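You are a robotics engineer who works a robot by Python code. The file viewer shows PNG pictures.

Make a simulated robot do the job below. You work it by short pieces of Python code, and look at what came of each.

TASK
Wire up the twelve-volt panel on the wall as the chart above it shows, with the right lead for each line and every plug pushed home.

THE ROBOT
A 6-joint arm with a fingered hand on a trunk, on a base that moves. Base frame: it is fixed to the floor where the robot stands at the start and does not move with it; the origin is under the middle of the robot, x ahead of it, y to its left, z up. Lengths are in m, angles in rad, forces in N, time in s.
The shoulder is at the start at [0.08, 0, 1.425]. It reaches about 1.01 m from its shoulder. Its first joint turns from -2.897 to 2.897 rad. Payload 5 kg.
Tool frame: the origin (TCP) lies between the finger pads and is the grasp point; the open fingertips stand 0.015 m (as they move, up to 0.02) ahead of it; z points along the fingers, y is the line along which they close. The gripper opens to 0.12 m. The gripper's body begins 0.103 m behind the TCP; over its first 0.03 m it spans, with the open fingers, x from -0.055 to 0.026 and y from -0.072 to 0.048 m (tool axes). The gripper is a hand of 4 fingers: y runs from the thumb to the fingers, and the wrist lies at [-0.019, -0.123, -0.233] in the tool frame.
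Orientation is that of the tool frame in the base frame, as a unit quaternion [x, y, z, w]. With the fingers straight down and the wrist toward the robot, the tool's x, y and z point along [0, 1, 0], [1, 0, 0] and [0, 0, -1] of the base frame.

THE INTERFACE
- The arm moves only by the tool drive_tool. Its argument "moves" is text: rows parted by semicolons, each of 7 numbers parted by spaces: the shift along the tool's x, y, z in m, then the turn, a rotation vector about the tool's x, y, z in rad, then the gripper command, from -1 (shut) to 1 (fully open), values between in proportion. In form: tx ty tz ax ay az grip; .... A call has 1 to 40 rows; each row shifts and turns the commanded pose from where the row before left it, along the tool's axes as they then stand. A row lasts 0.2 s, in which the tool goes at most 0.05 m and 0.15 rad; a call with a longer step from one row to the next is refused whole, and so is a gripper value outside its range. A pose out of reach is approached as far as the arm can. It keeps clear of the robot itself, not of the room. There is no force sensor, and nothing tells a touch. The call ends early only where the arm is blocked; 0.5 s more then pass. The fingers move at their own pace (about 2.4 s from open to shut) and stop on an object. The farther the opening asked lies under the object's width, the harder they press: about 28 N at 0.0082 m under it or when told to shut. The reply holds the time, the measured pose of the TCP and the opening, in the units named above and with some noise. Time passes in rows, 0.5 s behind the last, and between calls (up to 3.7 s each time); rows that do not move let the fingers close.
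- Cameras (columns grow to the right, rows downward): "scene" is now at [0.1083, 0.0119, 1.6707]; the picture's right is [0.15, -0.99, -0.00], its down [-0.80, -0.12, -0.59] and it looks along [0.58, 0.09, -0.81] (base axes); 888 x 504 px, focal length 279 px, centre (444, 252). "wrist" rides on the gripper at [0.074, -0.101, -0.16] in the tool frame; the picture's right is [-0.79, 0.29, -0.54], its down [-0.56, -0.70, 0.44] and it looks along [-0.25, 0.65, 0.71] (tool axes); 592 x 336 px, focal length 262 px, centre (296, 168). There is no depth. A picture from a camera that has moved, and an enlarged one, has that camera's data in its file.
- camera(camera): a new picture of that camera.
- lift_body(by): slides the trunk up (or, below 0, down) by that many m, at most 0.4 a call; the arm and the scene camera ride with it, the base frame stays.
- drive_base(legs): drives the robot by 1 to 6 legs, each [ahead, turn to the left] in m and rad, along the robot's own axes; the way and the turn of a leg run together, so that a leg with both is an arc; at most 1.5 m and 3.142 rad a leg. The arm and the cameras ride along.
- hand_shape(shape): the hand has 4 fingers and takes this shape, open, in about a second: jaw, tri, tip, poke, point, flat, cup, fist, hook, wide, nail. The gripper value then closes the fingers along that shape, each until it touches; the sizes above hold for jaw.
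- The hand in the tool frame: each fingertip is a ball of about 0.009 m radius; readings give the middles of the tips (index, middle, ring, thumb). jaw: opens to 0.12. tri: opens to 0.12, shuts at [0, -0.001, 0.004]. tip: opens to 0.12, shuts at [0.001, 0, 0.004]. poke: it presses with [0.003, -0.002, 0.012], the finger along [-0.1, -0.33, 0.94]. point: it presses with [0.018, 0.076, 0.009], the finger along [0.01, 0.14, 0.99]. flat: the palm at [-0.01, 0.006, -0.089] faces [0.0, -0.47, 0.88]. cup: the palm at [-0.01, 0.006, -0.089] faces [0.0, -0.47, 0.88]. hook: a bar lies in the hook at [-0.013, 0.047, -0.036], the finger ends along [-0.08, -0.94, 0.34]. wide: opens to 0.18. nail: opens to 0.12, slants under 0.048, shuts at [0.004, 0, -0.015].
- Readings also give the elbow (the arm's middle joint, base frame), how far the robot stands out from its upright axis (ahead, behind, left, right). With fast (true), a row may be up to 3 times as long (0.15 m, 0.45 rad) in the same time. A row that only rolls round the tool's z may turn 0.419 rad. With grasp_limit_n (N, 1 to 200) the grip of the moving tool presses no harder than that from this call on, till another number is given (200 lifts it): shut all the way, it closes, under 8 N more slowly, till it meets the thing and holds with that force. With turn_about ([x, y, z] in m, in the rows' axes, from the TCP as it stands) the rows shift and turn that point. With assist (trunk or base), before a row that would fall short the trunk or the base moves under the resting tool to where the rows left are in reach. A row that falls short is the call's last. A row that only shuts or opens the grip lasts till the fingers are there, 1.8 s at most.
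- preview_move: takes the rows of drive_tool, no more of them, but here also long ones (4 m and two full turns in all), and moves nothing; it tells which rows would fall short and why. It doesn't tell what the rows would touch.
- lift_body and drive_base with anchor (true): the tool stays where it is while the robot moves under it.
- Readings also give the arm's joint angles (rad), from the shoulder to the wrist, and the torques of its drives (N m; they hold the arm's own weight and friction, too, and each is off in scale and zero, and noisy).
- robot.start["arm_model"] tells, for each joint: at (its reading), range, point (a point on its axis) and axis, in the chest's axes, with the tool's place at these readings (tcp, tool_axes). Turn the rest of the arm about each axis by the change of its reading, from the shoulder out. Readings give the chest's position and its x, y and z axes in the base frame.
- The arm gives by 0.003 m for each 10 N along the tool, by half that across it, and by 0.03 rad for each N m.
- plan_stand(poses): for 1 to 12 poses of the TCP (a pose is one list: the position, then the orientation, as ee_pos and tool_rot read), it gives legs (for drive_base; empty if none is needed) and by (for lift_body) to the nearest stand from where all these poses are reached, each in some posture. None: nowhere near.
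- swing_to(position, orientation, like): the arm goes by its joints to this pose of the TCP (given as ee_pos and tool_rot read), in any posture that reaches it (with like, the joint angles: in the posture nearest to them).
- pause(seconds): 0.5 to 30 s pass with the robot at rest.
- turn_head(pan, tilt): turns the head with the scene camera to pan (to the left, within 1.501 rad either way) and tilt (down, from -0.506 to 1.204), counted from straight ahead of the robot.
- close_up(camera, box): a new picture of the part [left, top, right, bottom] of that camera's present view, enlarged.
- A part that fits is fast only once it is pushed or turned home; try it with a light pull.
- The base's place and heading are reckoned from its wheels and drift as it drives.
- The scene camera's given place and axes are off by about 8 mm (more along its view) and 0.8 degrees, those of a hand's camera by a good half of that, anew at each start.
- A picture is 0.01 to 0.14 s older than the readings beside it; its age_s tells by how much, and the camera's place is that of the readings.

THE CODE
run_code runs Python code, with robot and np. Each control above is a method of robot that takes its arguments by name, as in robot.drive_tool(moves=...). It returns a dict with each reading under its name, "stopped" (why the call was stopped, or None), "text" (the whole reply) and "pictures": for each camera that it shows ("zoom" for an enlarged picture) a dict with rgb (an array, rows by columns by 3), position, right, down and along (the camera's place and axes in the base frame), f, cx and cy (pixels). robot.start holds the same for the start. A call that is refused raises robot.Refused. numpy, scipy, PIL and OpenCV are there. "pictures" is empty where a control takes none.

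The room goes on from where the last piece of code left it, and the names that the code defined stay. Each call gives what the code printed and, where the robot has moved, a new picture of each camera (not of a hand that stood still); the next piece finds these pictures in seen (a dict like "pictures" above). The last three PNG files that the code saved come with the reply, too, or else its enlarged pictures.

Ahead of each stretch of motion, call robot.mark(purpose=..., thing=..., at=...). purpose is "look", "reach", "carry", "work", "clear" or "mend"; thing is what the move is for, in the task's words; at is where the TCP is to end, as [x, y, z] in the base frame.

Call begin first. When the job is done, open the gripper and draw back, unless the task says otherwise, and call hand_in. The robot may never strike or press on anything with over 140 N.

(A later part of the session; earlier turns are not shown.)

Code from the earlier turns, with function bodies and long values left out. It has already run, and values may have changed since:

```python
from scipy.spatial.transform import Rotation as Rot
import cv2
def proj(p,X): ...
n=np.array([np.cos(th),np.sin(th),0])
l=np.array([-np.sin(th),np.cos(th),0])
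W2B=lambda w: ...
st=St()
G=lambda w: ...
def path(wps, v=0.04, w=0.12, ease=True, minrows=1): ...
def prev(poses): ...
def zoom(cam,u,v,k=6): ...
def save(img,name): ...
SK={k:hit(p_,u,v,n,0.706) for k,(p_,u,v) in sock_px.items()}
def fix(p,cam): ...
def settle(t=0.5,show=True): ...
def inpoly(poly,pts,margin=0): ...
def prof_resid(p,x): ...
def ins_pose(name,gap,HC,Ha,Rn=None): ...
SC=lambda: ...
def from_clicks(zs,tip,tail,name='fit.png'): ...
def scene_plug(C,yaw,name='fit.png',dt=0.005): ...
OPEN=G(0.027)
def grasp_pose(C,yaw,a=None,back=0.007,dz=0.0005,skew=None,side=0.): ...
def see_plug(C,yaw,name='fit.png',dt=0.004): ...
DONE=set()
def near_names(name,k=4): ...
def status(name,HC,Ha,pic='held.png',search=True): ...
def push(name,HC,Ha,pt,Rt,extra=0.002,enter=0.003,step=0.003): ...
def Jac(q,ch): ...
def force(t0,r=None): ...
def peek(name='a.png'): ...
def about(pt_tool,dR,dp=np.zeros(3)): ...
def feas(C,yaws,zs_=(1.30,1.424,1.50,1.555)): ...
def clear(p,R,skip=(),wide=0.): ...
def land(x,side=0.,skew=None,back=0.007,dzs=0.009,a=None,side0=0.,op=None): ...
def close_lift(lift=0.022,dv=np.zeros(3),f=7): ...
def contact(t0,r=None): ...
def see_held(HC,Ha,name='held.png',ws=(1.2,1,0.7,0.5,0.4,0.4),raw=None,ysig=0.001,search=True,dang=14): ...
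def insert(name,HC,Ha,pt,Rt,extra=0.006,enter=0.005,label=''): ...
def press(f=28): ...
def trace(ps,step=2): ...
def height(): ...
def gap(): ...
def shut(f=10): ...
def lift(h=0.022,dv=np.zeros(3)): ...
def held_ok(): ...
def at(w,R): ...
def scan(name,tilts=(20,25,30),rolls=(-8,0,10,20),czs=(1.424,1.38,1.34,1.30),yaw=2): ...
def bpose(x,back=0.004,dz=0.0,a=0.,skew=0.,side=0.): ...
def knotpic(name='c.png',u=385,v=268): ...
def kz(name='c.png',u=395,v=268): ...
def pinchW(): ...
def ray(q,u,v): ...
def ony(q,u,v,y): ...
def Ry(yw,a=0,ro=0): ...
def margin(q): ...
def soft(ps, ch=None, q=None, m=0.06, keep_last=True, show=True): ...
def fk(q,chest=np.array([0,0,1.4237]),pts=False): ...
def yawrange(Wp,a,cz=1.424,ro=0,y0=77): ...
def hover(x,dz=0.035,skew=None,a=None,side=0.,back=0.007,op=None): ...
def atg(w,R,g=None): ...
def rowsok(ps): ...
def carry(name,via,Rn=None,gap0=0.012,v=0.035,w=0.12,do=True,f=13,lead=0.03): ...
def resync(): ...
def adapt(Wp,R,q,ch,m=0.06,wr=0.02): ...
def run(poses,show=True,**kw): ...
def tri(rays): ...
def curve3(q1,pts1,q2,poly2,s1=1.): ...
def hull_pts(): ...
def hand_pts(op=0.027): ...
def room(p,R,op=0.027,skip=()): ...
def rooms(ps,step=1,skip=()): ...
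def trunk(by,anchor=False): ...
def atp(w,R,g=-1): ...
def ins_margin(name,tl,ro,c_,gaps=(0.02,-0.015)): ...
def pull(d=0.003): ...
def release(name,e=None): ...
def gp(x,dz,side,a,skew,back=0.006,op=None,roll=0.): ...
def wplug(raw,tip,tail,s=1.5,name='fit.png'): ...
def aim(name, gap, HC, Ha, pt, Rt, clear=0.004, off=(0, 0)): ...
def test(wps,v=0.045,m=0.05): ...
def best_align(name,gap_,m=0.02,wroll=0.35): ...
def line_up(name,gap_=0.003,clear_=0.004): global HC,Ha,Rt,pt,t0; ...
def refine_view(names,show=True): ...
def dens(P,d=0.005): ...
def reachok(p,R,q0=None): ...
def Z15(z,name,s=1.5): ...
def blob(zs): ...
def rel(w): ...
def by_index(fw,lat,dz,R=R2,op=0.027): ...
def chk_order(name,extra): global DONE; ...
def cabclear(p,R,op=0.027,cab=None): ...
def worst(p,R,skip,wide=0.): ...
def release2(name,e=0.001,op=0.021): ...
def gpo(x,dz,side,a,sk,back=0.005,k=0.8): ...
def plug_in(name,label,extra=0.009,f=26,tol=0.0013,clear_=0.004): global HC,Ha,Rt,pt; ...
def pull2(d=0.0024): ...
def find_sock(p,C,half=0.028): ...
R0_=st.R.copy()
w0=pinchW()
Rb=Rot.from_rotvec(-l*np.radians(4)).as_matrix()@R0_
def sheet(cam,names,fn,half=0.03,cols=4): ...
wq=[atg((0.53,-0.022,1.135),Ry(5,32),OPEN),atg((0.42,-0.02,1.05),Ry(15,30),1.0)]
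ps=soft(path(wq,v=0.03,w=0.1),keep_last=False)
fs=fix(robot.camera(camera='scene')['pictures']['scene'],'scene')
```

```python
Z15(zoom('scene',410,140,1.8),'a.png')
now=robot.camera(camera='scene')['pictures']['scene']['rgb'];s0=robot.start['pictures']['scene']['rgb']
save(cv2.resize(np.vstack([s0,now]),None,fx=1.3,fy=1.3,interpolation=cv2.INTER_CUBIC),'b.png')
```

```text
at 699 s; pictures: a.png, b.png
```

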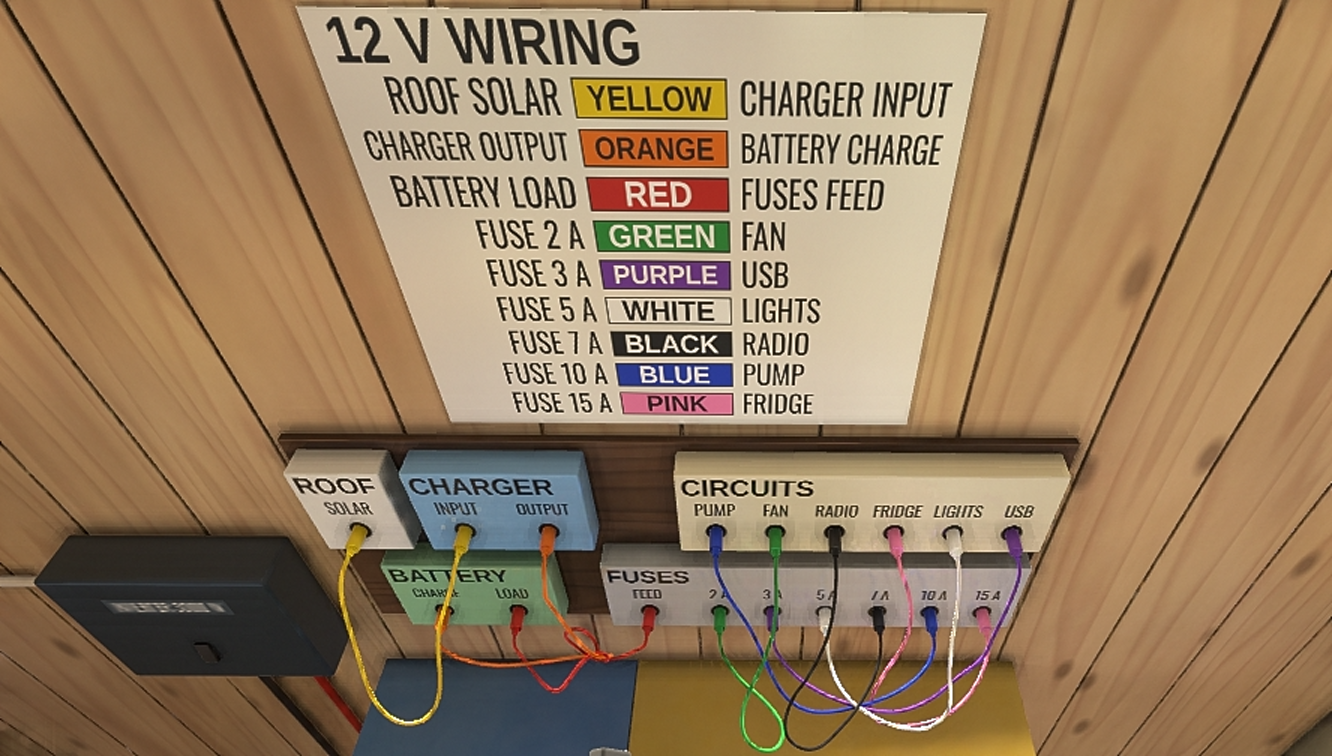

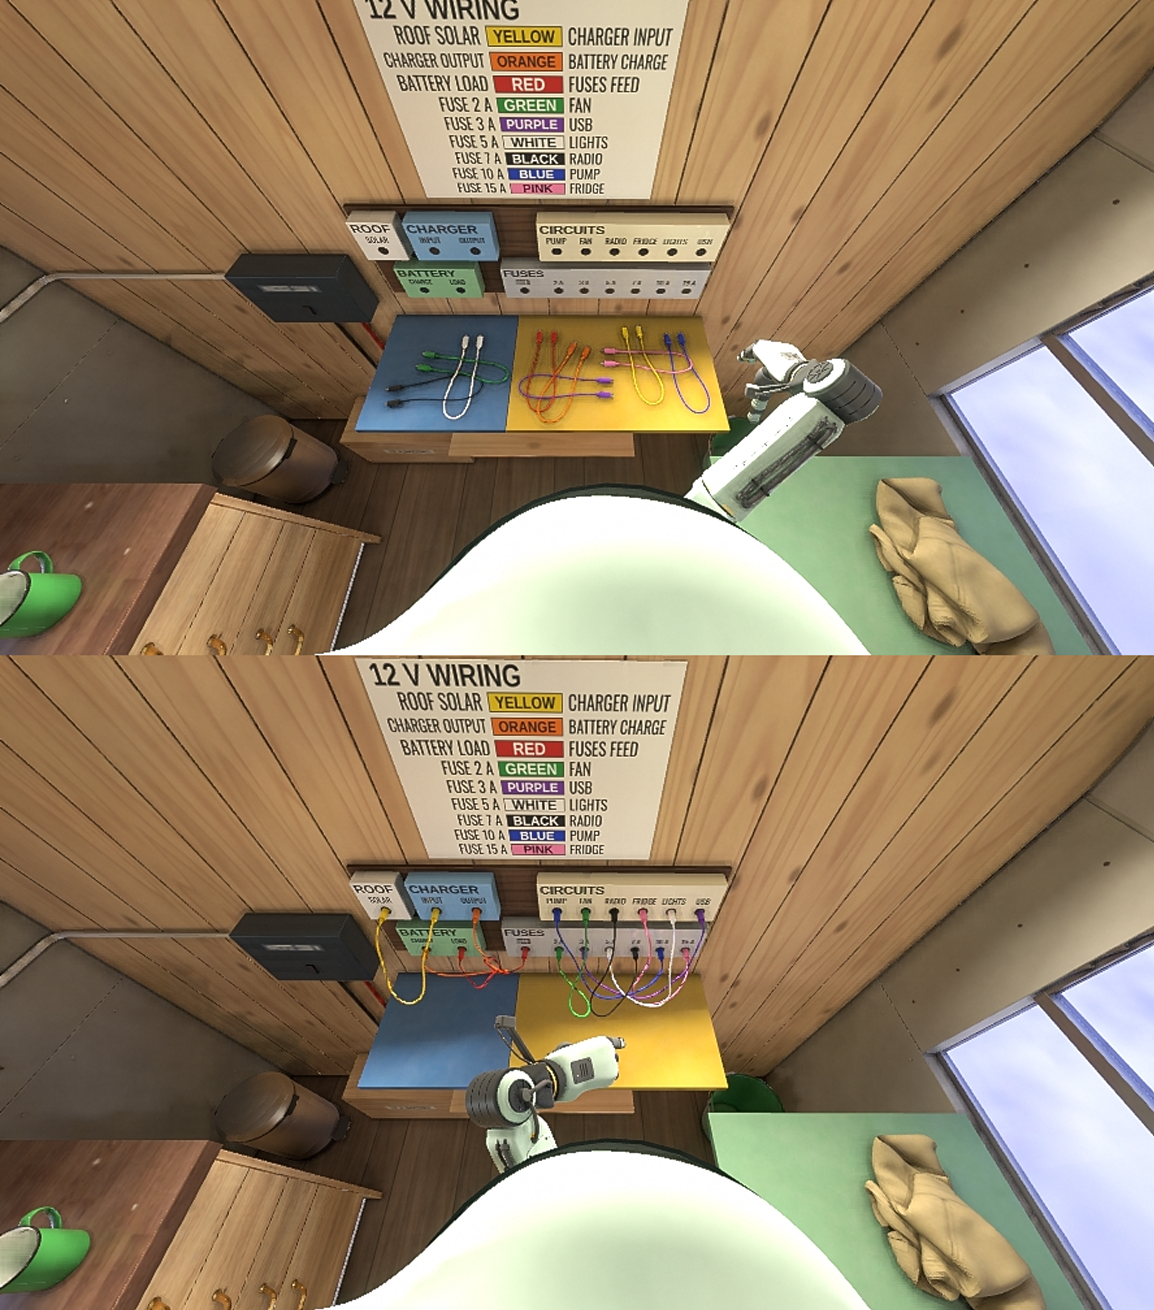

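Request:
hand_in()

```text
Handed in.
```

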